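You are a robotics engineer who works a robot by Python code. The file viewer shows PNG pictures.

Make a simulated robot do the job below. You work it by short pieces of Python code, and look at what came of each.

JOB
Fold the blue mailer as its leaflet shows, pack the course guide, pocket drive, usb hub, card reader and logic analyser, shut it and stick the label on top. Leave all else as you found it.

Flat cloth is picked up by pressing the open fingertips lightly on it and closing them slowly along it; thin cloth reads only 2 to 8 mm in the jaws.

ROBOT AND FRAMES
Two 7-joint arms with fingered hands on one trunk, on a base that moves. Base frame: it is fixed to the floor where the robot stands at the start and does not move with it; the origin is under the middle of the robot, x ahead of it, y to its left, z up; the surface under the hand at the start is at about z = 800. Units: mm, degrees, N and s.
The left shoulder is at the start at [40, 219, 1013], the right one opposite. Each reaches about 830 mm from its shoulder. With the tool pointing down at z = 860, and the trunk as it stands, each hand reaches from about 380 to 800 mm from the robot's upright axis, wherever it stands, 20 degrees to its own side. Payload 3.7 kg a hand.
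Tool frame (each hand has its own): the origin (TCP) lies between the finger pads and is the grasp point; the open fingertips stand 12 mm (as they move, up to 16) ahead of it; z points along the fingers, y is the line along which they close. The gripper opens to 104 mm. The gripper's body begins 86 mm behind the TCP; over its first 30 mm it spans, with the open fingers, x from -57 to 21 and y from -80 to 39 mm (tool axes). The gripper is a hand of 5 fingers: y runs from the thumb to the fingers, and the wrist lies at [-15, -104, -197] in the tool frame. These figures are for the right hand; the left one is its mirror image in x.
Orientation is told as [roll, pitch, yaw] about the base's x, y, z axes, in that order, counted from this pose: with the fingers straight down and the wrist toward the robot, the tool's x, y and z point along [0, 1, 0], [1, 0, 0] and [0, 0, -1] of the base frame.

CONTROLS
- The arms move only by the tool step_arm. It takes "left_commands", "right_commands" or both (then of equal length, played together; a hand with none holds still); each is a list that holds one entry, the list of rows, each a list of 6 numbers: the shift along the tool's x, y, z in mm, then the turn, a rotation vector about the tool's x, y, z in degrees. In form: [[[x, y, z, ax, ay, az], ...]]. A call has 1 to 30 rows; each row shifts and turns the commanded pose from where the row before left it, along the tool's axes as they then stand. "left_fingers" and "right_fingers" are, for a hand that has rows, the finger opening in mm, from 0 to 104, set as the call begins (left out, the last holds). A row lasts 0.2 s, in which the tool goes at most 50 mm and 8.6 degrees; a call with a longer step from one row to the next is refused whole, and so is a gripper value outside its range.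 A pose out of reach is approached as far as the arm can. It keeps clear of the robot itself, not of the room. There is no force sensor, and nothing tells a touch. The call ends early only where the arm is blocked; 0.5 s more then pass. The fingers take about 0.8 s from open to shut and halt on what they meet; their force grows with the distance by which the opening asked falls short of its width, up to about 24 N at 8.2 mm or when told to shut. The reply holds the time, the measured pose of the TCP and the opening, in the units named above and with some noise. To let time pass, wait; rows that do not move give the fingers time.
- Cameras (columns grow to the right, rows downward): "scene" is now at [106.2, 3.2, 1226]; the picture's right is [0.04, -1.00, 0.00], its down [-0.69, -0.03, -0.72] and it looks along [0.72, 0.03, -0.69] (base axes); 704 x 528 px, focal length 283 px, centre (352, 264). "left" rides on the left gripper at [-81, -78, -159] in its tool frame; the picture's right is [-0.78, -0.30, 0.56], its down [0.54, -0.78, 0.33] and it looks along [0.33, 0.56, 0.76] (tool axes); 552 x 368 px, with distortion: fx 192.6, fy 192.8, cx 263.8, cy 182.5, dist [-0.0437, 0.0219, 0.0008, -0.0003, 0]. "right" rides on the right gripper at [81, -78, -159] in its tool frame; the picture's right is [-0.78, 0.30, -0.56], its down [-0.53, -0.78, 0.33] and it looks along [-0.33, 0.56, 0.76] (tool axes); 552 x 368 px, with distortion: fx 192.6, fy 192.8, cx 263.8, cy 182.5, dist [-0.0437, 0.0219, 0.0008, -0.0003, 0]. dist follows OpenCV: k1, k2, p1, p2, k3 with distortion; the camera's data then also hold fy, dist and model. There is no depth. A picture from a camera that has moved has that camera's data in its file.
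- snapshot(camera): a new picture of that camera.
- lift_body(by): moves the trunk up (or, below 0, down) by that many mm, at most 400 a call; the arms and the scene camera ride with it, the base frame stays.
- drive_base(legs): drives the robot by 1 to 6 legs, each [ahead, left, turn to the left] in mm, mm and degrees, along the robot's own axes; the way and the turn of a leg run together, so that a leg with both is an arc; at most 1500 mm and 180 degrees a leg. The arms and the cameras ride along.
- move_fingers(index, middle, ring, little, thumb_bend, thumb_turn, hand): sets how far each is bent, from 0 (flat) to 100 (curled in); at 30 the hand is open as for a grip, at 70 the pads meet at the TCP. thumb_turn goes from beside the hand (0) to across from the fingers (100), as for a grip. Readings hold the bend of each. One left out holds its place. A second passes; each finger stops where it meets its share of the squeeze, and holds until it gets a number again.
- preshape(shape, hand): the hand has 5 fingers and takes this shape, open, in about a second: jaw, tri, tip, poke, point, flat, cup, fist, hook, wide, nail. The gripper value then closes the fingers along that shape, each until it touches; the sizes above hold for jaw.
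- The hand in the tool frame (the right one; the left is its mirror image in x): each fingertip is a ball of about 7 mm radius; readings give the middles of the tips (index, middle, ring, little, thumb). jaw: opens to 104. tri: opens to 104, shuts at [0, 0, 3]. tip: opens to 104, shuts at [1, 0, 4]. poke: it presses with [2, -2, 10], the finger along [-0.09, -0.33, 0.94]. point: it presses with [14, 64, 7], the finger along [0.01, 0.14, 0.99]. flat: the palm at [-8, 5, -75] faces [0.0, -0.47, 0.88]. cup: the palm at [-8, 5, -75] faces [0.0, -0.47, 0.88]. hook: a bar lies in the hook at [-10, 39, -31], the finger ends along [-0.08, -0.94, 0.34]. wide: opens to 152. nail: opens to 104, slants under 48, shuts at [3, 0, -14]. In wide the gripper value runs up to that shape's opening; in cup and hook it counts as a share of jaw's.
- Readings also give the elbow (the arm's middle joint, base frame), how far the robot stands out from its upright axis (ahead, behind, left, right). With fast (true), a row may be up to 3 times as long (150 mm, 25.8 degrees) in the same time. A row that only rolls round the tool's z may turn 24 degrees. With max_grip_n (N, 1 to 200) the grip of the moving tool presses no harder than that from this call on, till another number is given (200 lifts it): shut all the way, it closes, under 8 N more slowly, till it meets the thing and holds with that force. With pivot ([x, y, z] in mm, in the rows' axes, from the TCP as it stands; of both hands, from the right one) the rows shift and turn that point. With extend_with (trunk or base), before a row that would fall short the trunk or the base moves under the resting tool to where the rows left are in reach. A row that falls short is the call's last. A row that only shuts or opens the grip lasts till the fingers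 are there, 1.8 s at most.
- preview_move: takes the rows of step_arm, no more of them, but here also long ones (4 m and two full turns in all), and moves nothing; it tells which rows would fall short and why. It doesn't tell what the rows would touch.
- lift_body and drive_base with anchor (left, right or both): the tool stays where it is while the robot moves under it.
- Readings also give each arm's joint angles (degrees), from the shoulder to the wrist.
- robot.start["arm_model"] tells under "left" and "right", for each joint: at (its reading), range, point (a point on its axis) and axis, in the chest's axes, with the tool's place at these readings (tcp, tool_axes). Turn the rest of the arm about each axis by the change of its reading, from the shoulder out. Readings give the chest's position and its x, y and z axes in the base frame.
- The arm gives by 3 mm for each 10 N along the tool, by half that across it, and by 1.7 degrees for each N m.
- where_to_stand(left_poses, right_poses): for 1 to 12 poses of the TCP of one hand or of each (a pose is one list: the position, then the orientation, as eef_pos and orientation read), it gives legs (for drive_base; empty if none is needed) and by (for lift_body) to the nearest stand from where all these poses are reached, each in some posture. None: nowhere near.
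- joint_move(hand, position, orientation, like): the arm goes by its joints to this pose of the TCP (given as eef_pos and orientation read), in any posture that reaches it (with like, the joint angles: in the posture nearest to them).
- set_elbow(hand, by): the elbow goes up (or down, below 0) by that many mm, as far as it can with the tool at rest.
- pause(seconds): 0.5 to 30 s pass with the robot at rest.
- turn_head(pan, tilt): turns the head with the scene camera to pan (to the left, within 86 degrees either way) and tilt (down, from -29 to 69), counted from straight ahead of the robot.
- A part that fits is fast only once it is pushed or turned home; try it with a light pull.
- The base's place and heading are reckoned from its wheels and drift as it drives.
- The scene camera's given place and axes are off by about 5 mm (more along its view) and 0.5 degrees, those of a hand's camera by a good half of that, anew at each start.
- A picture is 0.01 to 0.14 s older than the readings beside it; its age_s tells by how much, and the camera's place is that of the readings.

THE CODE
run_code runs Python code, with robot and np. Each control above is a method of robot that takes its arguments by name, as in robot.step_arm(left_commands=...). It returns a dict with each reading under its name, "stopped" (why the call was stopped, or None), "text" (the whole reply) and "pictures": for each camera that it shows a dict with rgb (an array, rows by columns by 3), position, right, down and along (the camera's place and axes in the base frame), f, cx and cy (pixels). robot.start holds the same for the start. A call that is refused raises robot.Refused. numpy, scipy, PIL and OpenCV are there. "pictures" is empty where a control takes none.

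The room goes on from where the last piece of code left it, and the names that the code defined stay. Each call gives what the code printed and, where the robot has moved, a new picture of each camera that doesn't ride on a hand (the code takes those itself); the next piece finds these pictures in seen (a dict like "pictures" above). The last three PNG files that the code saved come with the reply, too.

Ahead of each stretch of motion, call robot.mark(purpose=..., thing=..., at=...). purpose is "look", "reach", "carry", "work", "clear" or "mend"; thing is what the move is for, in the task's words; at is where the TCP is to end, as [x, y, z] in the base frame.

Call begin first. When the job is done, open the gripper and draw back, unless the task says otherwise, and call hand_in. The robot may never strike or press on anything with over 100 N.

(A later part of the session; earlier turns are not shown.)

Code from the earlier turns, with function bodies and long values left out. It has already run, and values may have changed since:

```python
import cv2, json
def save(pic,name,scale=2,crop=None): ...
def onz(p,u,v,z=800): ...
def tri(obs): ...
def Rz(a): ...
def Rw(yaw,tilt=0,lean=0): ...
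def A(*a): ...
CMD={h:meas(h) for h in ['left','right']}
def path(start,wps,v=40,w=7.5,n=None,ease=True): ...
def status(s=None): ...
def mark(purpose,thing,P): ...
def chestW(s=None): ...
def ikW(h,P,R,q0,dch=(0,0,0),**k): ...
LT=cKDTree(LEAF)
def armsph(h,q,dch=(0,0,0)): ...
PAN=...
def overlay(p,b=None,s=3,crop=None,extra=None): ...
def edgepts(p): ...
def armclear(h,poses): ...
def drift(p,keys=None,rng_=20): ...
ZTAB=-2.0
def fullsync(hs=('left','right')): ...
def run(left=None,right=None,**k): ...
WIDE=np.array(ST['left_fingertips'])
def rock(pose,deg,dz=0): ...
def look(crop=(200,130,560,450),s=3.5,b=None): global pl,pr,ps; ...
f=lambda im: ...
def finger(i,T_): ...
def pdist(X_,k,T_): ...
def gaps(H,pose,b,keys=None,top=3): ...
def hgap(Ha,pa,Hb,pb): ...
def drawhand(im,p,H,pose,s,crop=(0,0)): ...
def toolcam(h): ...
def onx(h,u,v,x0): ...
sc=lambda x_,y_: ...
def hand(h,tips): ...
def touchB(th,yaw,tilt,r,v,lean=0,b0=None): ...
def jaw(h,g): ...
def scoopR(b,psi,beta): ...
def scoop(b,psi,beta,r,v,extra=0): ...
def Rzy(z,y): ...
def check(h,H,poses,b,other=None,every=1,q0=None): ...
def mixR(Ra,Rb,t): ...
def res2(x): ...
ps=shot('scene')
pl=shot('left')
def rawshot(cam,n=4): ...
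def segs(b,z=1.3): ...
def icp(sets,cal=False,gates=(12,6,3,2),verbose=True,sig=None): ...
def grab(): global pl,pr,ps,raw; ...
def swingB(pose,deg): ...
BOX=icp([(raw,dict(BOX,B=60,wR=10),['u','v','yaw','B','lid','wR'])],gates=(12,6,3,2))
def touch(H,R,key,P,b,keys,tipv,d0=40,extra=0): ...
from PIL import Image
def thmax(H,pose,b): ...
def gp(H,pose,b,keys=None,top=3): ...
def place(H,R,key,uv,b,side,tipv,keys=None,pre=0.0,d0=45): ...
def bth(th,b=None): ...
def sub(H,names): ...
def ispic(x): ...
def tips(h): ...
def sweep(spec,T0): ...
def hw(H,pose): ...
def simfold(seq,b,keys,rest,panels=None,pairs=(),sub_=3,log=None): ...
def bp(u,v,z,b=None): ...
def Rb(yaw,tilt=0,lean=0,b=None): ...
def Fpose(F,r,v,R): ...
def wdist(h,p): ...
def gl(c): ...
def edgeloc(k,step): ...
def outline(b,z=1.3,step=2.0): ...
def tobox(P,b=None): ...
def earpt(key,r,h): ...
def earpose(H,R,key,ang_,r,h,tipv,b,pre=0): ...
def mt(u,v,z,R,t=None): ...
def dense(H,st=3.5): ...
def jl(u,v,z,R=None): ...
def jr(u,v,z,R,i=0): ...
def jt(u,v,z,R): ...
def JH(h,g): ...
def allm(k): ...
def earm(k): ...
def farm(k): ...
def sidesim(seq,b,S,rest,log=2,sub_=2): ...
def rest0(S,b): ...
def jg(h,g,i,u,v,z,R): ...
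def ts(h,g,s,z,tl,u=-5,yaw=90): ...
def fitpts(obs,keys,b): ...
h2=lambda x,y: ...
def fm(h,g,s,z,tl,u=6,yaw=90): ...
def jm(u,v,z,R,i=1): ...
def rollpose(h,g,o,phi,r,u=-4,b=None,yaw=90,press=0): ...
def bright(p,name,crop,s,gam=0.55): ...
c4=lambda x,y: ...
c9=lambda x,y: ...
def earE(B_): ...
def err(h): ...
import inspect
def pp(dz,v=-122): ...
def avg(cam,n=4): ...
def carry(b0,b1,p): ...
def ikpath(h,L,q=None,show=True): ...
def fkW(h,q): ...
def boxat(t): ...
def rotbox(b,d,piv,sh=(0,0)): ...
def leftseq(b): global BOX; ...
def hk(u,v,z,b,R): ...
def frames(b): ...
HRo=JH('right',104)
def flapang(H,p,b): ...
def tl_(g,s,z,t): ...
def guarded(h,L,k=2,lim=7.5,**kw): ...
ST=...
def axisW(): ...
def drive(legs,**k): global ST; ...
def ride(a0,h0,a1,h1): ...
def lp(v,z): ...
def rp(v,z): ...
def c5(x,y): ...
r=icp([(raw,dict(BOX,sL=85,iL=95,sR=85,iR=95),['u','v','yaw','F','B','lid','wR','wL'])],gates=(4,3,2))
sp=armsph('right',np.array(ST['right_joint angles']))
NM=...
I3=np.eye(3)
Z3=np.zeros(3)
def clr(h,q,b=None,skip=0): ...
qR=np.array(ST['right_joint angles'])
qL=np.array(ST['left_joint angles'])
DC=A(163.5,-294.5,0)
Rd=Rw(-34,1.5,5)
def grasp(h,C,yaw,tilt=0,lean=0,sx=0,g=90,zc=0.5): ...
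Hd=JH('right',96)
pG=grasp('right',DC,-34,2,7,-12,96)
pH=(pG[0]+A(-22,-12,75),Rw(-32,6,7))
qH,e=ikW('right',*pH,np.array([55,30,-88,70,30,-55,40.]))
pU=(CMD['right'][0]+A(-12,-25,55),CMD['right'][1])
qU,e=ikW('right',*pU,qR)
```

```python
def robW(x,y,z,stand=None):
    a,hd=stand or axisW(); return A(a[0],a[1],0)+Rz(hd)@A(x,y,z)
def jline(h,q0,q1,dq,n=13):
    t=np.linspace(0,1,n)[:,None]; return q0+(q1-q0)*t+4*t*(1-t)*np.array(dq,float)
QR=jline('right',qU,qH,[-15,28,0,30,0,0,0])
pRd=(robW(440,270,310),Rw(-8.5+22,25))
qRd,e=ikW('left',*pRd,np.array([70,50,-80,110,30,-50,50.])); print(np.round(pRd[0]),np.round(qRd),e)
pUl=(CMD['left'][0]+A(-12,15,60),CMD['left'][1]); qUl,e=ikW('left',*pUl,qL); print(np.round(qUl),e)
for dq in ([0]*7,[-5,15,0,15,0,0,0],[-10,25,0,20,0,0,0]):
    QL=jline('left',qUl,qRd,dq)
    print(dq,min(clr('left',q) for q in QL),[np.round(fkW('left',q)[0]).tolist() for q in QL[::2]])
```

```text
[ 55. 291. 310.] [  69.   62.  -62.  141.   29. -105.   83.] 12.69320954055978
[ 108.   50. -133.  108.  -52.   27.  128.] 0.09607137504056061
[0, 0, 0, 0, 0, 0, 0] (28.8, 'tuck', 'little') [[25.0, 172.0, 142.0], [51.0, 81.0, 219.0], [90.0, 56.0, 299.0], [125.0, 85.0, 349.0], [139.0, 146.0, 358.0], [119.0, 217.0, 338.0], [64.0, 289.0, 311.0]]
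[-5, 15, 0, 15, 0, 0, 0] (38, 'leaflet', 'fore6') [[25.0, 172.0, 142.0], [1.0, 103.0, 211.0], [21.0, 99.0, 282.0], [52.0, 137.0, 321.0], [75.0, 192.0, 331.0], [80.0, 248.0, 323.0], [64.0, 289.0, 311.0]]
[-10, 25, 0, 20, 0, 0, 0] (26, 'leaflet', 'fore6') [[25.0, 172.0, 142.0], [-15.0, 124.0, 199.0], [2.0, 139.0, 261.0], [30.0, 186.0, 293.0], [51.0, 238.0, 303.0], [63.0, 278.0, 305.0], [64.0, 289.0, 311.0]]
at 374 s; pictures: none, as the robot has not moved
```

```python
if 'chestW0' not in globals(): chestW0=chestW
VS=[None]
def chestW(s=None):
    if VS[0] is None: return chestW0(s)
    u,v,hd,z=VS[0]; return A(u,v,z)+Rz(hd)@A(5,0,0),Rz(hd)
def elbow(h,q): return armsph(h,q)[0][16]
def family(h,p,flip=False,n=9):
    out=[]
    for q3 in np.linspace(-140,-30,n):
        for q5,q6,q7 in ([(40,-55,40),(100,-50,-20)] if not flip else [(-60,50,110)]):
            q,e=ikW(h,p[0],p[1],np.array([-q3*0.8-10,40,q3,80,q5,q6,q7]))
            if e<0.5 and (q[5]>0)==flip and all(np.abs(q-x).max()>8 for x in out): out.append(q)
    return out
GC=A(285,405,0); HC=A(350,650,0)
for st in [(-385,330,-40,434),(-385,400,-35,434),(-385,280,-50,434)]:
    VS[0]=st; print(st)
    for nm,p in [('guide',(GC+A(0,0,10),Rw(3))),('hub',(HC+A(0,0,10),Rw(10))),('box',(bp(-5,10,20),Rb(0,5)))]:
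        F=family('left',p)
        print(' ',nm,[(np.round(q).astype(int).tolist(),int(elbow('left',q)[2]),clr('left',q,skip=12)[:2]) for q in F[::2]])
    F=family('right',(bp(-5,-20,30),Rb(0,5))); print('  Rbox',[(np.round(q).astype(int).tolist(),int(elbow('right',q)[2])) for q in F[::3]])
VS[0]=None
```

```text
(-385, 330, -40, 434)
  guide [([83, 67, -127, 91, 34, -46, 106], 407, (40, 'leaflet')), ([65, 70, -102, 91, 32, -50, 98], 378, (23, 'leaflet')), ([44, 70, -74, 91, 30, -54, 89], 347, (0, 'leaflet')), ([22, 65, -44, 91, 27, -59, 79], 304, (-32, 'leaflet')), ([9, 54, -19, 91, 21, -65, 64], 249, (-38, 'leaflet'))]
  hub [([89, 80, -144, 64, 62, -14, 75], 416, (39, 'leaflet')), ([66, 83, -114, 64, 62, -18, 67], 403, (27, 'leaflet')), ([38, 83, -80, 64, 62, -21, 62], 391, (17, 'leaflet')), ([7, 81, -41, 64, 60, -26, 55], 372, (2, 'leaflet')), ([-10, 73, -10, 64, 54, -34, 45], 334, (-27, 'leaflet'))]
  box [([74, 2, -112, 69, 44, -85, 125], 339, (42.8, 'F')), ([69, 4, -104, 69, 37, -89, 120], 316, (28, 'leaflet')), ([58, 5, -86, 69, 20, -94, 110], 267, (-3, 'leaflet')), ([47, 2, -68, 69, 3, -97, 98], 225, (-7, 'leaflet')), ([37, -4, -49, 69, -17, -95, 85], 190, (13, 'leaflet'))]
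  Rbox [([81, 14, -119, 72, 54, -21, 49], 374), ([62, 18, -86, 72, 50, -37, 23], 290), ([45, 12, -56, 72, 39, -51, 4], 219)]
(-385, 400, -35, 434)
  guide [([81, 50, -121, 83, 40, -51, 105], 390, (38, 'leaflet')), ([74, 52, -111, 83, 38, -54, 100], 371, (26, 'leaflet')), ([59, 54, -86, 83, 32, -60, 90], 329, (-5, 'leaflet')), ([42, 50, -60, 83, 25, -65, 78], 281, (-50, 'leaflet')), ([30, 43, -38, 83, 17, -70, 66], 233, (-50, 'leaflet'))]
  hub [([83, 70, -131, 68, 53, -25, 84], 406, (32, 'leaflet')), ([67, 73, -107, 68, 51, -30, 76], 385, (15, 'leaflet')), ([45, 73, -76, 68, 48, -35, 68], 359, (-5, 'leaflet')), ([24, 68, -42, 68, 43, -42, 58], 322, (-33, 'leaflet')), ([13, 60, -16, 68, 36, -49, 46], 277, (-48, 'leaflet'))]
  box []
  Rbox [([86, 21, -129, 69, 73, -10, 34], 399), ([69, 28, -97, 69, 67, -27, 16], 329), ([52, 25, -65, 69, 55, -42, 1], 260)]
(-385, 280, -50, 434)
  guide [([91, 90, -138, 97, 26, -40, 107], 420, (39, 'leaflet')), ([64, 90, -110, 97, 26, -40, 107], 419, (39, 'leaflet')), ([34, 90, -80, 97, 26, -40, 107], 419, (39, 'leaflet')), ([-1, 90, -46, 97, 26, -40, 106], 419, (38, 'leaflet')), ([-13, 90, -33, 97, 26, -40, 106], 418, (38, 'leaflet')), ([-43, 86, 0, 97, 27, -42, 101], 406, (31, 'leaflet'))]
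  hub [([79, 93, -144, 58, 137, -4, 2], 419, (47, 'leaflet')), ([-55, 70, 25, 58, 78, -22, 28], 361, (-5, 'leaflet'))]
  box [([75, 23, -114, 93, 42, -91, 137], 349, (42.8, 'F')), ([69, 25, -105, 93, 35, -95, 131], 322, (42.8, 'F')), ([54, 26, -85, 93, 21, -102, 119], 264, (5, 'leaflet')), ([40, 23, -65, 93, 4, -105, 104], 210, (-4, 'leaflet')), ([26, 14, -44, 93, -15, -104, 87], 162, (-9, 'leaflet'))]
  Rbox [([78, -2, -117, 65, 58, -24, 44], 360), ([62, 2, -89, 65, 49, -38, 22], 283)]
at 374 s; pictures: none, as the robot has not moved
```

```python
a_,h_=axisW(); SC=(a_[0],a_[1],h_,434); L2=(-388,300,-46,434)
def mixS(s0,s1,t): return tuple(np.array(s0)+(np.array(s1)-np.array(s0))*t)
VS[0]=L2
pGh=(GC+A(-10,0,90),Rw(2,6))
qGh,e=ikW('left',*pGh,np.array([85,80,-130,95,28,-42,106.])); print(np.round(qGh),e,clr('left',qGh))
VS[0]=None
def evalq(qm,dq):
    VS[0]=None
    a=min(clr('left',q) for q in jline('left',qUl,qm,dq,7)[1:])
    b=[]
    for t in (0.25,0.5,0.75,1):
        VS[0]=mixS(SC,L2,t); b.append(clr('left',qm))
    c=min(clr('left',q) for q in jline('left',qm,qGh,[0]*7,6))
    p2=fkW('left',qm)[0]; VS[0]=None
    return a,min(b),c,np.round(fkW('left',qm)[0]),np.round(p2)
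for qm in ([100,80,-135,100,-10,-5,115],[100,90,-135,105,-10,-5,115],[105,85,-135,110,-10,-10,115],[100,95,-135,100,0,-15,112],[110,90,-135,115,-5,-20,112]):
    print(qm,evalq(np.array(qm,float),[0,5,0,10,0,0,0]))
```

```text
[  95.   93. -127.  110.   27.  -55.   97.] 0.18212203559705015 (36, 'leaflet', 'fore4')
[100, 80, -135, 100, -10, -5, 115] ((-42, 'leaflet', 'wr0'), (-34, 'leaflet', 'fore6'), (36, 'leaflet', 'fore4'), array([131., 403., 115.]), array([244., 217., 116.]))
[100, 90, -135, 105, -10, -5, 115] ((-39, 'leaflet', 'palm2'), (-36, 'leaflet', 'fore6'), (36, 'leaflet', 'fore4'), array([ 92., 431., 113.]), array([229., 262., 114.]))
[105, 85, -135, 110, -10, -10, 115] ((-35, 'leaflet', 'palm2'), (-31, 'leaflet', 'fore6'), (36, 'leaflet', 'fore4'), array([119., 370., 159.]), array([214., 197., 160.]))
[100, 95, -135, 100, 0, -15, 112] ((-37, 'leaflet', 'palm2'), (-40, 'leaflet', 'fore5'), (31, 'leaflet', 'fore3'), array([ 93., 541., 101.]), array([298., 349., 102.]))
[110, 90, -135, 115, -5, -20, 112] ((-29, 'leaflet', 'palm2'), (-12, 'leaflet', 'wr0'), (36, 'leaflet', 'fore4'), array([129., 393., 197.]), array([236., 210., 198.]))
at 374 s; pictures: none, as the robot has not moved
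```

```python
import time
def fastclr(h,q):
    c,r_=armsph(h,q)
    d1=(LT.query(c)[0]-r_).min(); d2=(BT.query(c)[0]-r_).min(); d3=(c[:,2]-r_+2).min()
    return min(d1,d2,d3)
from scipy.spatial import cKDTree
from matplotlib.path import Path as MP
```

```text
Traceback (most recent call last):
  File "code218", line 7, in <module>
    from matplotlib.path import Path as MP
ModuleNotFoundError: No module named 'matplotlib'
at 374 s; pictures: none, as the robot has not moved
```

```python
import time
from scipy.spatial import cKDTree
def boxcloud(b,step=8):
    F=frames(b); out=[]
    for k,v in PAN.items():
        poly=np.array(v[3],np.float32); lo=poly.min(0); hi=poly.max(0)
        g_=np.array([(x,y) for x in np.linspace(lo[0],hi[0],max(2,int((hi[0]-lo[0])/step))) for y in np.linspace(lo[1],hi[1],max(2,int((hi[1]-lo[1])/step)))])
        g_=np.array([p for p in g_ if cv2.pointPolygonTest(poly,(float(p[0]),float(p[1])),True)>=-0.5])
        R,t=F[k]; out.append(np.c_[g_,np.full(len(g_),1.3)]@R.T+t)
    return cKDTree(np.vstack(out))
BT=boxcloud(BOX)
def fastclr(h,q):
    c,r_=armsph(h,q)
    return min((LT.query(c)[0]-r_).min(),(BT.query(c)[0]-r_).min(),(c[:,2]-r_+2).min())
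def cost(x,full=False):
    qm=x[:7]; dq=np.r_[x[7:11],0,0,0]
    VS[0]=SC
    Q=jline('left',qUl,qm,dq,7); a=min(fastclr('left',q) for q in Q[1:]); P=[fkW('left',q)[0] for q in Q]
    b=[]
    for t in (0.33,0.66,1):
        VS[0]=mixS(SC,L2,t); b.append(fastclr('left',qm))
    Q2=jline('left',qm,qGh,[0]*7,5); c=min(fastclr('left',q) for q in Q2[:-1]); P2=[fkW('left',q)[0] for q in Q2]
    VS[0]=None
    ln=np.linalg.norm(np.diff(P,axis=0),axis=1).sum()+np.linalg.norm(np.diff(P2,axis=0),axis=1).sum()
    if full: return a,min(b),c,ln,np.round(P),np.round(P2)
    lim=max(0,qm[3]-125)+max(0,-138-qm[2])+max(0,qm[5]+15)+max(0,Q[:,3].max()-132)
    return ln+15*sum(max(0,48-z) for z in (a,min(b),c))+20*lim+1.0*np.abs(qm-(qUl+qGh)/2).sum()
rng=np.random.default_rng(0)
x=np.r_[120,85,-125,110,0,-25,110,0,5,0,10].astype(float); cx=cost(x); t0=time.time()
sg=12
while time.time()-t0<40:
    y=x+rng.normal(0,sg,11)*(rng.random(11)<0.4); cy=cost(y)
    if cy<cx: x,cx=y,cy
    sg=max(2,12*(1-(time.time()-t0)/40))
print(np.round(x),cx); print(cost(x,True))
```

```text
[ 118.   87. -131.  119.  -13.  -15.  110.    5.    3.   -0.    8.] 730.3915580018911
(np.float64(47.925424862087354), np.float64(48.04156942845591), np.float64(48.04156942845591), np.float64(679.0547757153568), array([[ 27., 176., 143.],
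       [ 32., 167., 193.],
       [ 44., 168., 239.],
       [ 64., 182., 276.],
       [ 90., 211., 301.],
       [120., 259., 311.],
       [147., 324., 303.]]), array([[205., 142., 303.],
       [251., 186., 255.],
       [281., 247., 198.],
       [290., 322., 140.],
       [275., 405.,  90.]]))
at 374 s; pictures: none, as the robot has not moved
```

```python
def cost2(x):
    c=cost(x); VS[0]=L2; P=fkW('left',x[:7])[0]; VS[0]=None
    return c+5*max(0,225-P[1])
cx=cost2(x); t0=time.time()
while time.time()-t0<25:
    sg=max(2,10*(1-(time.time()-t0)/25))
    y=x+rng.normal(0,sg,11)*(rng.random(11)<0.4); cy=cost2(y)
    if cy<cx: x,cx=y,cy
print(np.round(x),cx); print(cost(x,True))
QL=jline('left',qUl,x[:7],np.r_[x[7:11],0,0,0],7)
Lw=[(CMD['left'][0]+A(0,0,22),CMD['left'][1])]+[fkW('left',q) for q in QL]
L=path(CMD['left'],Lw,v=38,w=7)
qs=ikpath('left',L); print([round(fastclr('left',q)) for q in qs])
```

```text
[ 100.   97. -111.  115.  -13.  -15.  112.   15.    8.   -5.    9.] 786.0707096795364
(np.float64(49.972771996347035), np.float64(51.731596593150115), np.float64(48.39354808584673), np.float64(731.235194173843), array([[ 27., 176., 143.],
       [ 50., 182., 217.],
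       [ 71., 198., 280.],
       [ 94., 230., 325.],
       [119., 282., 347.],
       [142., 353., 343.],
       [155., 441., 313.]]), array([[283., 229., 313.],
       [304., 259., 262.],
       [312., 299., 203.],
       [303., 349., 143.],
       [275., 405.,  90.]]))
   [ 37. 157. 101.] [  99.   45. -131.  102.  -51.   24.  125.] 0.0 dq 3
   [ 27. 170. 135.] [ 106.   49. -133.  107.  -52.   26.  127.] 0.0 dq 7
   [ 29. 175. 165.] [ 110.   54. -132.  111.  -52.   25.  128.] 0.0 dq 5
   [ 40. 176. 193.] [ 111.   59. -130.  113.  -50.   23.  128.] 0.0 dq 5
   [ 50. 179. 220.] [ 112.   64. -129.  114.  -49.   21.  128.] 0.0 dq 4
   [ 58. 184. 247.] [ 113.   68. -127.  116.  -48.   18.  129.] 0.0 dq 4
   [ 67. 192. 272.] [ 114.   72. -125.  118.  -46.   15.  128.] 0.0 dq 4
   [ 76. 201. 294.] [ 114.   76. -124.  119.  -45.   12.  129.] 0.0 dq 4
   [ 86. 216. 314.] [ 115.   80. -123.  120.  -44.    9.  130.] 0.0 dq 4
   [ 97. 234. 329.] [ 114.   83. -122.  121.  -42.    5.  130.] 0.0 dq 4
   [108. 257. 342.] [ 120.   86. -127.  121.  -45.    2.  134.] 0.3 dq 6
   [120. 283. 346.] [ 128.   89. -136.  120.  -37.   -2.  128.] 0.3 dq 8
   [131. 315. 345.] [ 124.   92. -131.  120.  -16.   -5.  108.] 0.2 dq 21
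   [141. 349. 342.] [ 122.   94. -130.  119.  -13.   -8.  107.] 0.1 dq 3
   [148. 383. 334.] [ 117.   96. -124.  117.   -5.  -11.  100.] 0.1 dq 8
   [153. 419. 320.] [ 116.   98. -125.  116.   -4.  -13.  100.] 0.0 dq 3
   [155. 437. 312.] [ 116.   99. -125.  115.   -5.  -15.  101.] 0.0 dq 1
[16, 37, 42, 48, 52, 52, 53, 69, 80, 82, 79, 75, 73, 73, 69, 62, 56]
at 374 s; pictures: none, as the robot has not moved
```

```python
Rl=path(CMD['right'],[(CMD['right'][0]+A(0,2,26),CMD['right'][1]),(CMD['right'][0]+A(-25,-40,70),CMD['right'][1])],n=6)
Rl=Rl+[Rl[-1]]*(len(L)-len(Rl))
mark('reach','course guide',L[-1][0])
run(left=L,right=Rl,lf=104)
print(fastclr('left',np.array(ST['left_joint angles'])))
for t in (0.25,0.5,0.75,1):
    VS[0]=mixS(SC,L2,t); print(t,clr('left',np.array(ST['left_joint angles'])),clr('right',np.array(ST['right_joint angles'])))
VS[0]=None
grab(); save(pl,'a.png',2); save(ps,'b.png',2)
```

```text
left P [157.1 434.1 314.6] err [ 2.2 -2.9  2.3] rot err [-0.2  0.  -0.2] gap 101.3 jaw elbow [-317.  611.  406.] q [117.9, 98.6, -126.4, 115.0, -2.2, -15.0, 98.8]
    tips(tool) [[-6.7, 58.2, 3.1], [11.3, 58.8, 3.8], [27.7, 60.1, -0.5], [42.7, 56.8, -18.3], [-0.4, -58.9, 2.0]]
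    index [199.7 428.2 354.5] middle [203.7 445.3 350.6] thumb [116.1 431.8 272.2]
right P [  32.4 -196.3  145.3] err [-0.7  1.8 -0.6] rot err [-0.2  0.1 -0. ] gap 55.5 jaw elbow [-234. -395.  391.] q [79.0, 49.3, -89.9, 79.0, -57.0, 68.9, 101.4]
    tips(tool) [[6.3, 35.2, 3.7], [-11.3, 35.0, 3.8], [-26.8, 36.2, 0.2], [-42.0, 37.3, -12.4], [0.1, -35.7, 3.1]]
    index [  26.4 -160.9  142.7] middle [  44.  -161.3  142.6] thumb [  31.9 -231.9  141.1]
t 378.0 stopped None chest [-416.3   87.2  433. ]
57.28950992278571
0.25 (56, 'leaflet', 'fore6') (63.9, 'oR', 'index')
0.5 (60, 'leaflet', 'fore5') (75.2, 'oR', 'ring')
0.75 (67, 'leaflet', 'fore4') (98.1, 'F', 'ring')
1 (77, 'leaflet', 'fore2') (138.2, 'table', 'thumb')
at 378 s; pictures: scene, a.png, b.png
```

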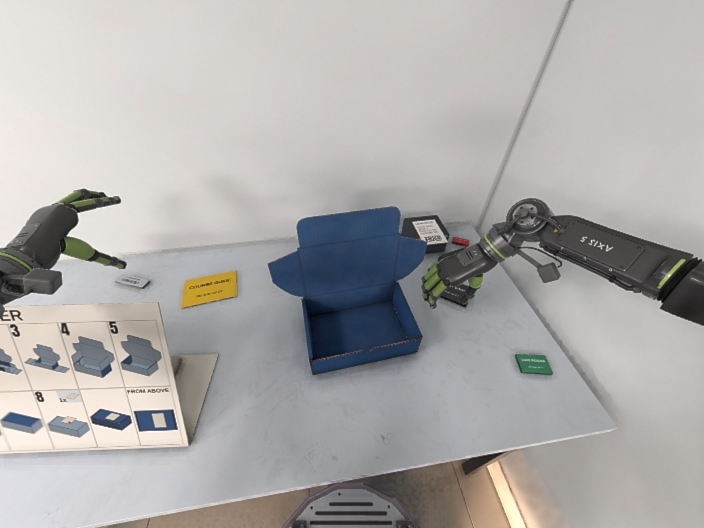

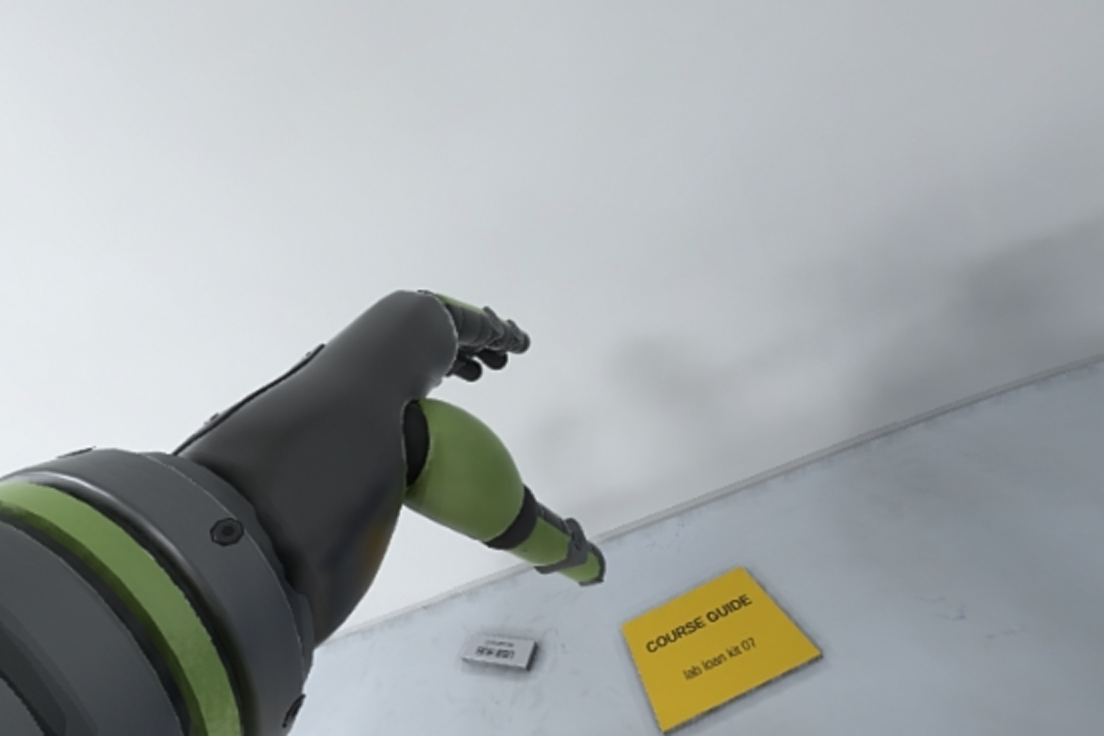

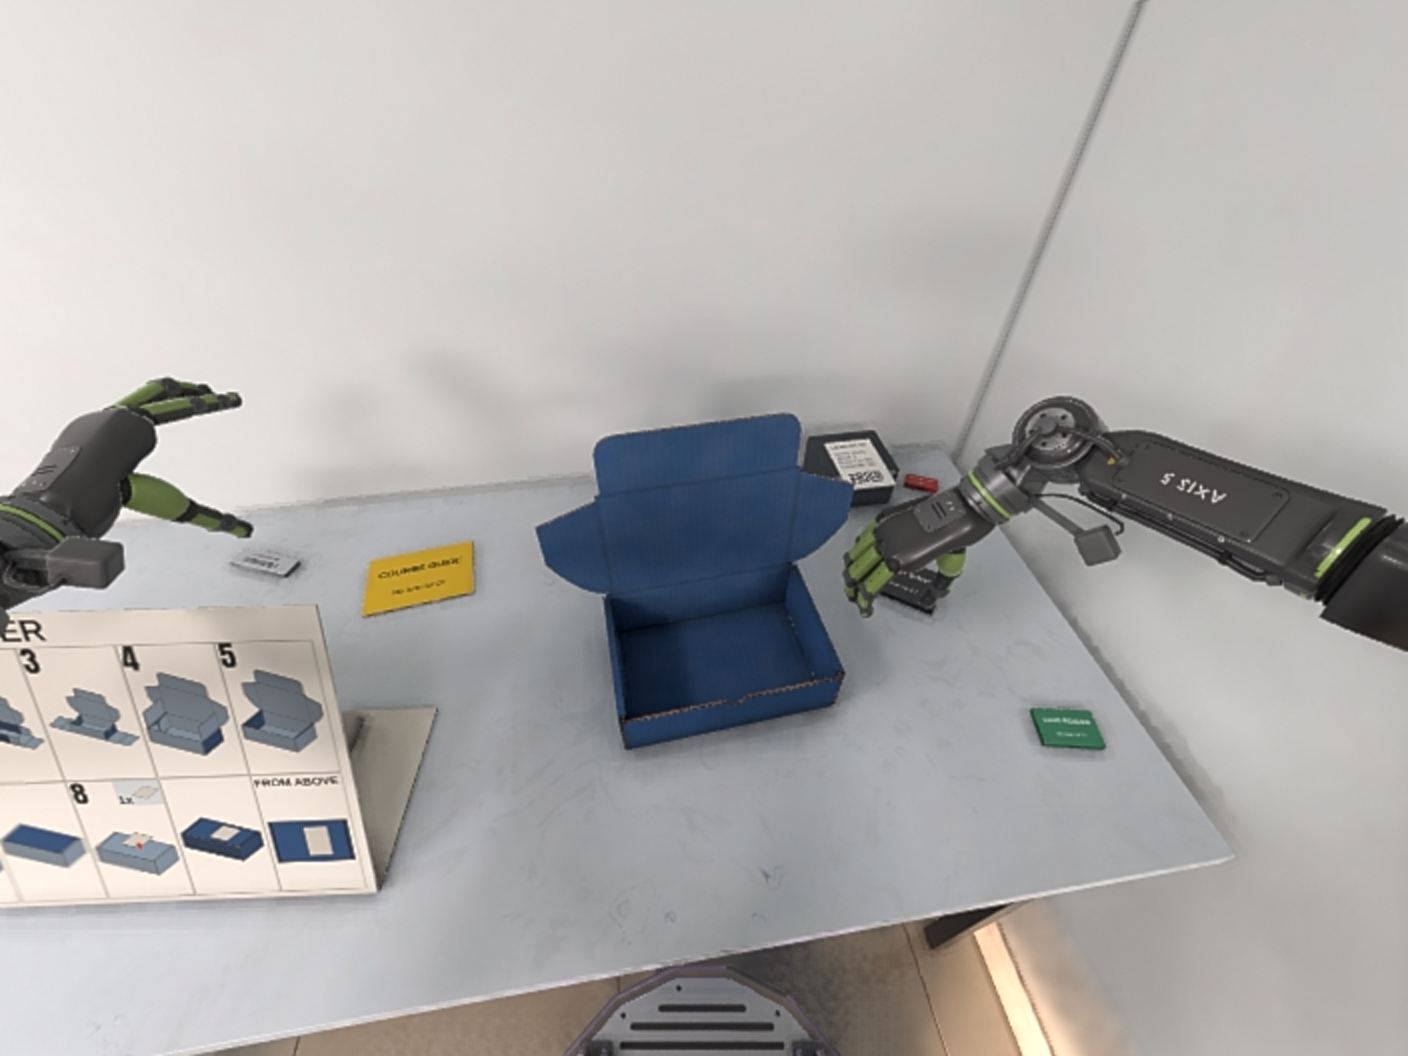

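```python
bright(pl,'a.png',(220,270,420,368),6,gam=0.9)
bright(ps,'b.png',(105,260,245,315),9,gam=0.9)
bright(ps,'c.png',(0,380,190,455),7,gam=1.0)
print(np.round(onz(ps,158.5,302.5,265)),np.round(onz(ps,189,446,-1)),np.round(onz(ps,218,354,-1)))
D=LT.data; print(D[D[:,2]>260][D[D[:,2]>260][:,1].argmin()], D[D[:,2]<1][np.argmin(D[D[:,2]<1][:,0]+D[D[:,2]<1][:,1])])
```

```text
[ 17. 340. 265.] [-128.  362.   -1.] [ 62. 340.  -1.]
[ 22.58 348.09 266.  ] [-126.35  365.98   -1.  ]
at 378 s; pictures: a.png, b.png, c.png
```

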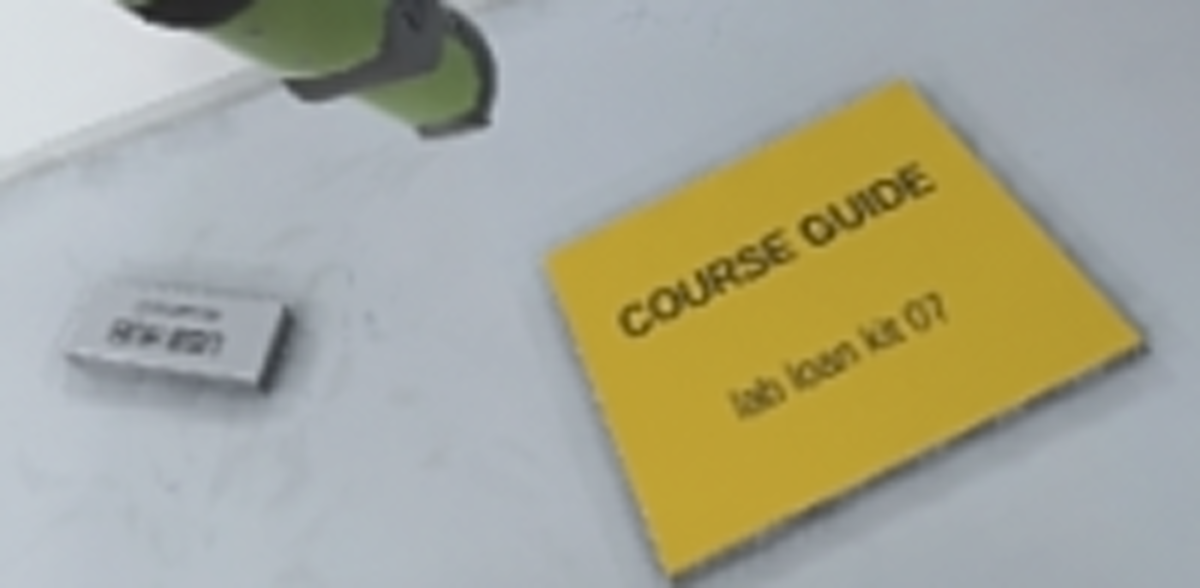

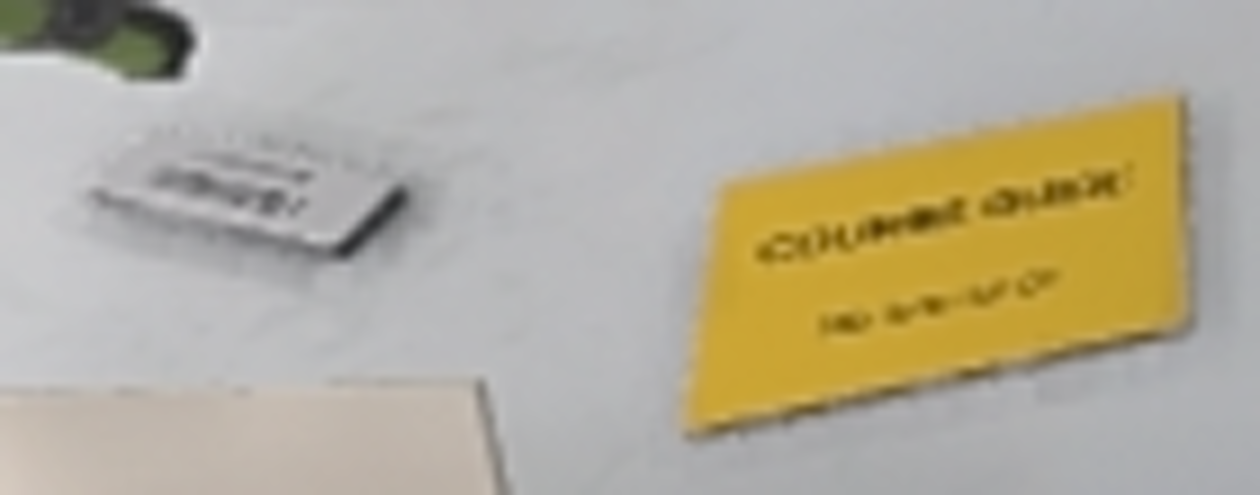

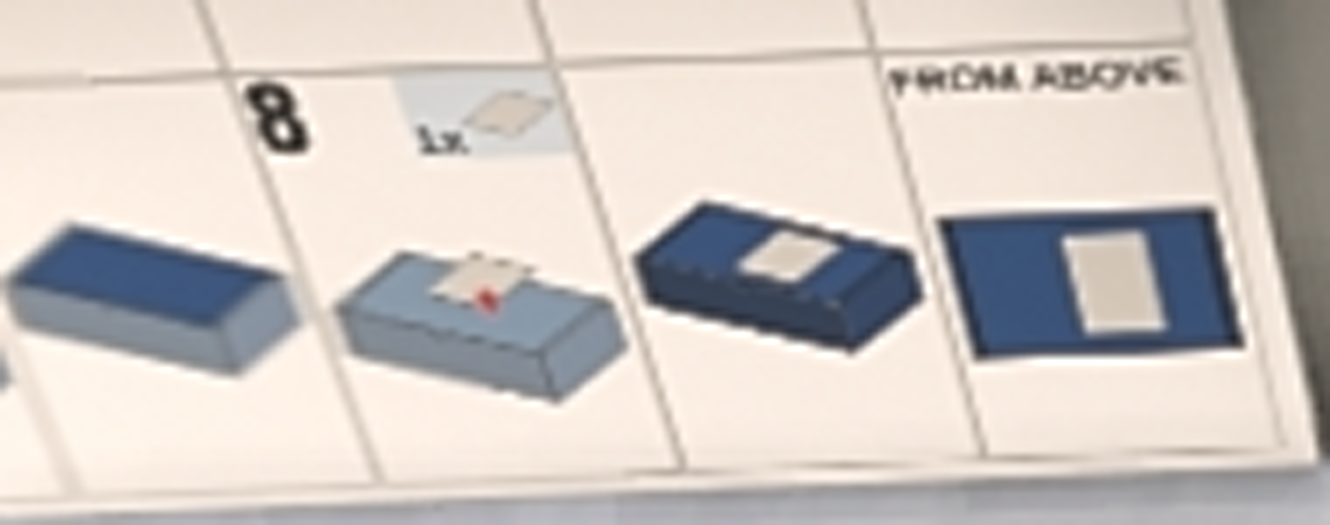

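```python
def cc(x,y,x0,y0,s): return (x0+x/s-0.5,y0+y/s-0.5)
G=[((722,185),(543,260)),((1182,92),(906,74)),((1186,322),(1145,339)),((683,430),(672,575))]
for a,b in G:
    pa=cc(*a,105,260,9); pb=cc(*b,220,270,6)
    print(tri([(ps,*pa),(pl,*pb)]),np.round(onz(ps,*pa,3),1),np.round(onz(pl,*pb,3),1))
Hb=[((92,189),(67,350)),((332,243),(259,378)),((402,181),(286,303))]
for a,b in Hb:
    pa=cc(*a,105,260,9); pb=cc(*b,220,270,6)
    print(tri([(ps,*pa),(pl,*pb)]),np.round(onz(ps,*pa,8),1),np.round(onz(pl,*pb,8),1))
print('hub bottom',np.round(onz(pl,*cc(268,393,220,270,6),-2),1),np.round(onz(pl,*cc(1152,350,220,270,6),-2),1))
```

```text
(array([320.07, 479.26,   2.46]), [0.35480327380814325, 0.3548032738081443]) [320. 479.   3.] [319.1 479.2   3. ]
(array([336.87, 331.54,   7.99]), [0.396452373706222, 0.39645237370623326]) [341.4 333.5   3. ] [342.1 330.5   3. ]
(array([235.67, 317.78,   5.4 ]), [0.05889702241281204, 0.058897022412682874]) [237.8 318.7   3. ] [237.2 317.3   3. ]
(array([214.03, 462.48,   6.92]), [0.15393390387582392, 0.15393390387579442]) [217.4 464.9   3. ] [216.3 463.2   3. ]
(array([342.57, 678.82,   9.59]), [0.26966486231388775, 0.2696648623138329]) [343.8 680.3   8. ] [344.5 680.1   8. ]
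(array([300.24, 587.72,  15.24]), [0.19879139701091741, 0.1987913970108341]) [307.5 593.8   8. ] [306.2 591.4   8. ]
(array([332.99, 581.08,   7.49]), [0.04325433333284031, 0.04325433333292922]) [332.5 580.7   8. ] [332.4 580.8   8. ]
hub bottom [308.1 592.5  -2. ] [237.6 316.4  -2. ]
at 378 s; pictures: none, as the robot has not moved
```

```python
GC=A(278.9,398.3,0); GY=8.0; HC=A(338,630,0); HY=-24
def legto(u,v,hd):
    a,h0=axisW(); th=hd-h0; d=Rz(-(h0+th/2))@A(u-a[0],v-a[1],0)
    k=1 if abs(th)<1e-3 else np.radians(th/2)/np.sin(np.radians(th/2))
    return [round(float(d[0]*k),1),round(float(d[1]*k),1),round(float(th),1)]
leg=legto(-392,298,-45); print(leg)
mark('reach','course guide',A(283,229,313))
m=drive([leg]); fullsync(); status()
print(clr('left',np.array(ST['left_joint angles'])))
grab(); save(pl,'a.png',2); Image.fromarray(overlay(ps,BOX,2)).save('b.png')
print(WIDE)
```

```text
[-69.7, 202.8, -36.5]
axis [-391.6  293.1] heading -45.95 stopped None
left P [279.3 220.5 313.3] err [ 0.3 -0.3 -0.1] rot err [ 0. -0.  0.] gap 101.3 jaw elbow [  8. 649. 409.] q [117.9, 98.6, -126.4, 115.0, -2.2, -15.0, 98.8]
    tips(tool) [[-6.7, 58.2, 3.1], [11.3, 58.8, 3.8], [27.7, 60.1, -0.5], [42.7, 56.8, -18.3], [-0.4, -58.9, 2.0]]
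    index [309.6 189.9 353.2] middle [323.2 201.1 349.3] thumb [245.4 243.6 270.9]
right P [-202.7 -204.3  146.8] err [0.1 1.6 1.3] rot err [-0.3 -0.  -0.1] gap 55.5 jaw elbow [-533. -199.  393.] q [79.0, 49.3, -89.9, 79.0, -57.0, 68.9, 101.4]
    tips(tool) [[6.3, 35.2, 3.7], [-11.3, 35.0, 3.8], [-26.8, 36.2, 0.2], [-42.0, 37.3, -12.4], [0.1, -35.7, 3.1]]
    index [-185.9 -172.6  144.1] middle [-172.2 -183.6  144.1] thumb [-224.6 -232.3  142.6]
t 380.7 stopped None chest [-387.8  293.   433.6]
(75, 'leaflet', 'fore3')
[[ -6.1  82.3 -13.4]
 [  9.7  82.7 -13.2]
 [ 27.6  83.1 -16.6]
 [ 44.9  77.4 -36.8]
 [ -0.6 -84.7 -14.4]]
at 381 s; pictures: scene, a.png, b.png
```

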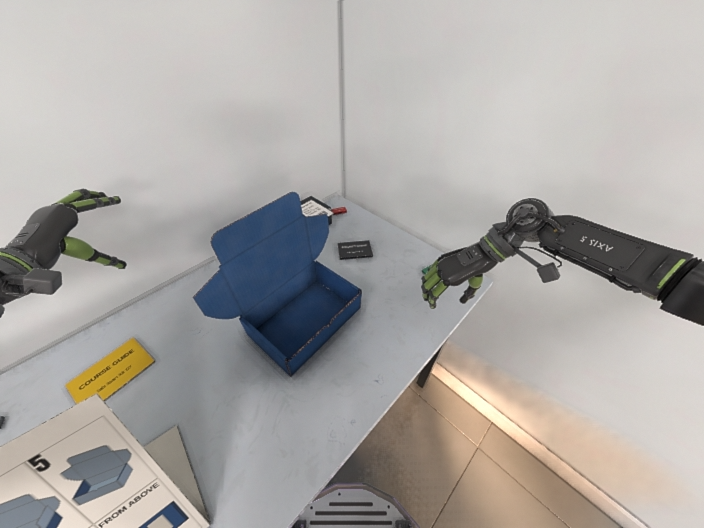

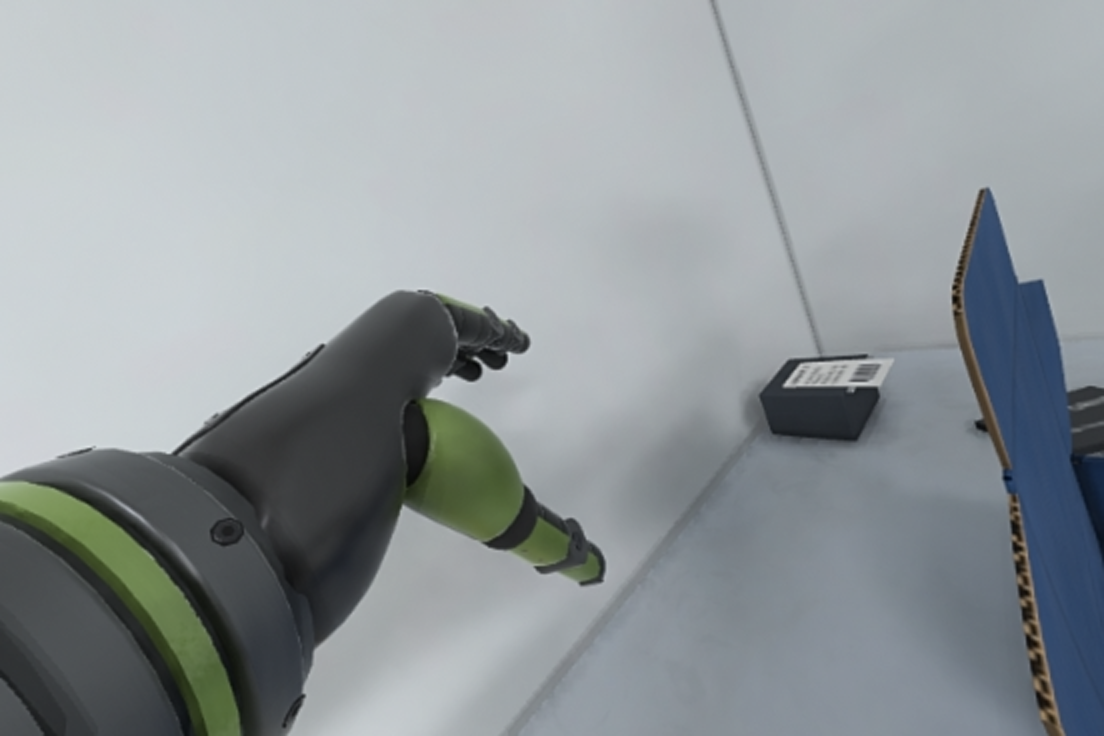

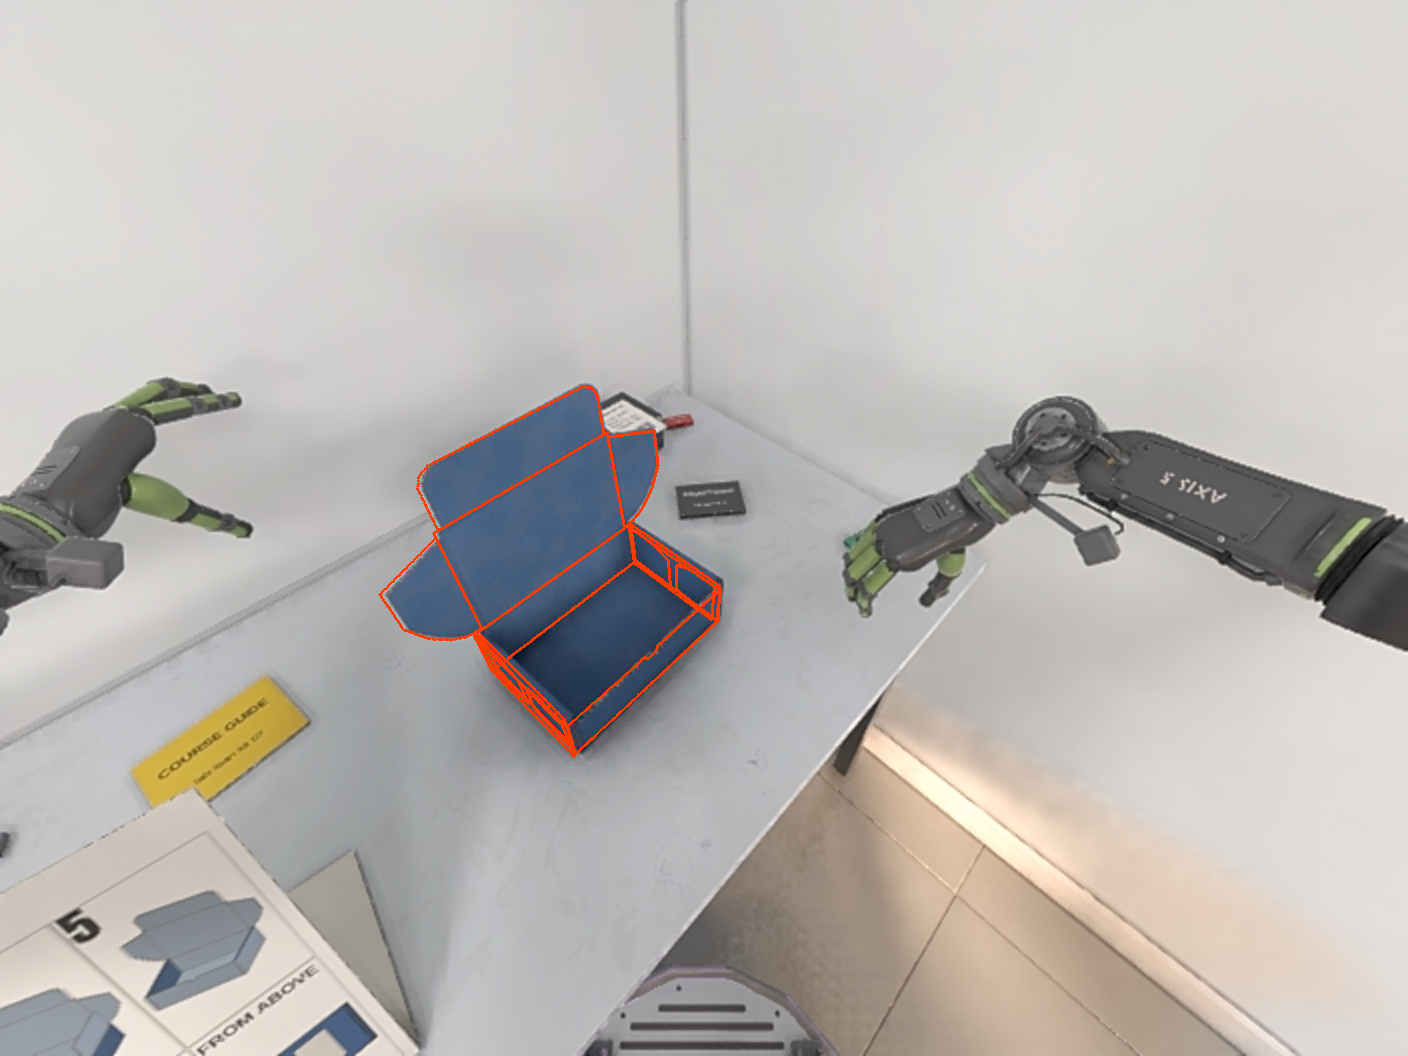

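```python
pl_disp=pl; ps_L2=ps
print(np.round(onz(ps,134.5,338.5,3),1),np.round(onz(ps,155,359.5,3),1),np.round(onz(ps,65.5,383,3),1), np.round(onz(ps,97.5,394.5,265)))
qL=np.array(ST['left_joint angles'])
RG=Rw(GY,0)
pGh=(GC+RG@A(-8,0,0)+A(0,0,55),RG)
L=path(CMD['left'],[(A(295,290,215),Rw(-18,28)),(pGh[0]+A(5,-25,60),Rw(1,8)),pGh],v=38,w=7)
qs=ikpath('left',L); print([clr('left',q)[0] for q in qs])
q,e=ikW('left',pGh[0]-A(0,0,46),RG,qs[-1]); print(np.round(q),clr('left',q,skip=9))
```

```text
[332.8 328.6   3. ] [237.9 313.9   3. ] [323.3 473.8   3. ] [ 16. 341. 265.]
   [282. 226. 305.] [ 116.   98. -125.  115.    0.  -19.   97.] 0.0 dq 4
   [287. 238. 288.] [ 113.   97. -123.  117.    5.  -26.   92.] 0.1 dq 8
   [291. 251. 269.] [ 111.   96. -123.  118.    7.  -34.   91.] 0.0 dq 8
   [293. 265. 249.] [ 110.   95. -124.  119.    8.  -42.   91.] 0.0 dq 8
   [295. 280. 229.] [ 109.   93. -126.  119.    9.  -50.   91.] 0.0 dq 7
   [295. 296. 207.] [ 108.   91. -127.  119.   11.  -55.   93.] 0.0 dq 6
   [293. 314. 185.] [ 107.   91. -128.  117.   16.  -57.   93.] 0.0 dq 5
   [290. 334. 161.] [ 106.   90. -129.  115.   21.  -58.   94.] 0.0 dq 5
   [287. 353. 135.] [ 105.   90. -130.  112.   26.  -59.   95.] 0.0 dq 5
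   [284. 370. 107.] [ 103.   88. -132.  109.   30.  -58.   97.] 0.0 dq 5
   [281. 384.  73.] [ 100.   85. -134.  104.   34.  -55.  101.] 0.0 dq 5
   [280. 390.  55.] [  98.   83. -135.  101.   36.  -53.  103.] 0.0 dq 3
[76, 76, 74, 71, 66, 63, 60, 57, 55, 54, 52, 45.0]
[  91.   77. -138.   95.   32.  -46.  114.] (44, 'leaflet', 'fore3')
at 381 s; pictures: none, as the robot has not moved
```

```python
def shape(h,s):
    global ST
    r_=robot.preshape(shape=s,hand=h); ST=r_
pGh=(GC+A(-2,-3,0)+RG@A(-5,0,0)+A(0,0,42),RG)
L=path(CMD['left'],[(A(295,290,215),Rw(-18,28)),(pGh[0]+A(5,-25,70),Rw(1,8)),pGh],v=40,w=7.5)
mark('reach','course guide',pGh[0])
shape('left','wide')
run(left=L,lf=120)
print(clr('left',np.array(ST['left_joint angles'])))
grab(); save(pl,'a.png',2)
```

```text
left P [277.6 390.7  41.3] err [ 0.   0.4 -0.7] rot err [ 0.2 -0.1 -0. ] gap 119.9 wide elbow [ 59. 601. 410.] q [84.2, 84.4, -120.4, 101.2, 34.9, -53.4, 101.9]
    tips(tool) [[-6.4, 66.1, -2.5], [11.3, 68.4, -1.2], [26.9, 67.7, -5.0], [43.1, 65.1, -24.6], [-0.7, -66.5, -3.1]]
    index [344.  393.5  43.9] middle [343.8 411.4  42.7] thumb [211.9 380.8  44.3]
right P [-202.8 -204.5  146.7] err [0.  1.4 1.2] rot err [-0.2  0.  -0.1] gap 55.5 jaw elbow [-531. -203.  390.] q [79.5, 49.6, -89.7, 79.4, -57.0, 69.4, 101.9]
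    tips(tool) [[6.3, 35.2, 3.7], [-11.3, 35.0, 3.8], [-26.8, 36.2, 0.2], [-42.0, 37.3, -12.4], [0.1, -35.7, 3.1]]
    index [-186.1 -172.8  144. ] middle [-172.3 -183.8  143.9] thumb [-224.8 -232.5  142.5]
t 384.5 stopped None chest [-386.8  293.1  426.8]
(33.1, 'table', 'index')
at 385 s; pictures: scene, a.png
```

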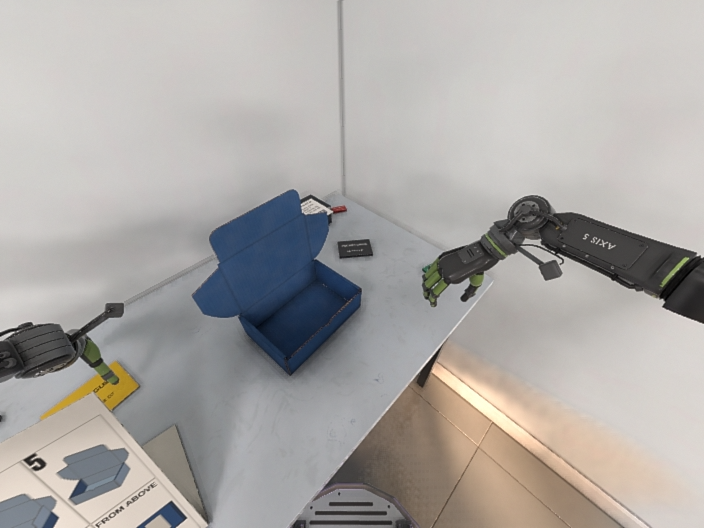

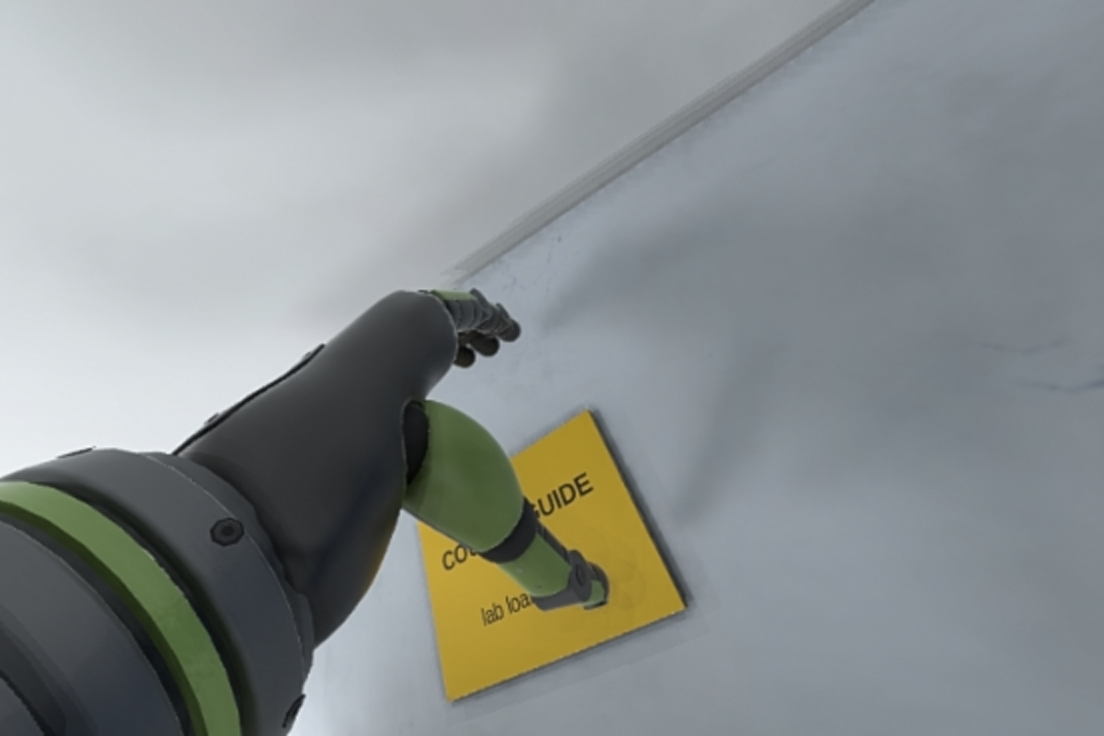

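```python
def corners(p,mask,n=4):
    cs,_=cv2.findContours(mask.astype(np.uint8),cv2.RETR_EXTERNAL,cv2.CHAIN_APPROX_NONE)
    return cs
bright(pl,'a.png',(195,190,360,360),6,gam=0.9)
c=[onz(pl,*x,3) for x in [(293.3,204),(342,303),(224,349.5)]]
print(np.round(c,1)); 
e1=c[0]-c[1]; e2=c[2]-c[1]; print(np.linalg.norm(e1),np.linalg.norm(e2),np.degrees(np.arctan2(e1[1],e1[0])),np.degrees(np.arctan2(e2[1],e2[0]))-90,c[1]+(e1+e2)/2)
```

```text
[[297.4 378.7   3. ]
 [194.7 360.6   3. ]
 [169.8 505.2   3. ]]
104.23811376060326 146.67377117706627 9.95448091804301 9.785969193075417 [233.6  441.92   3.  ]
at 385 s; pictures: a.png
```

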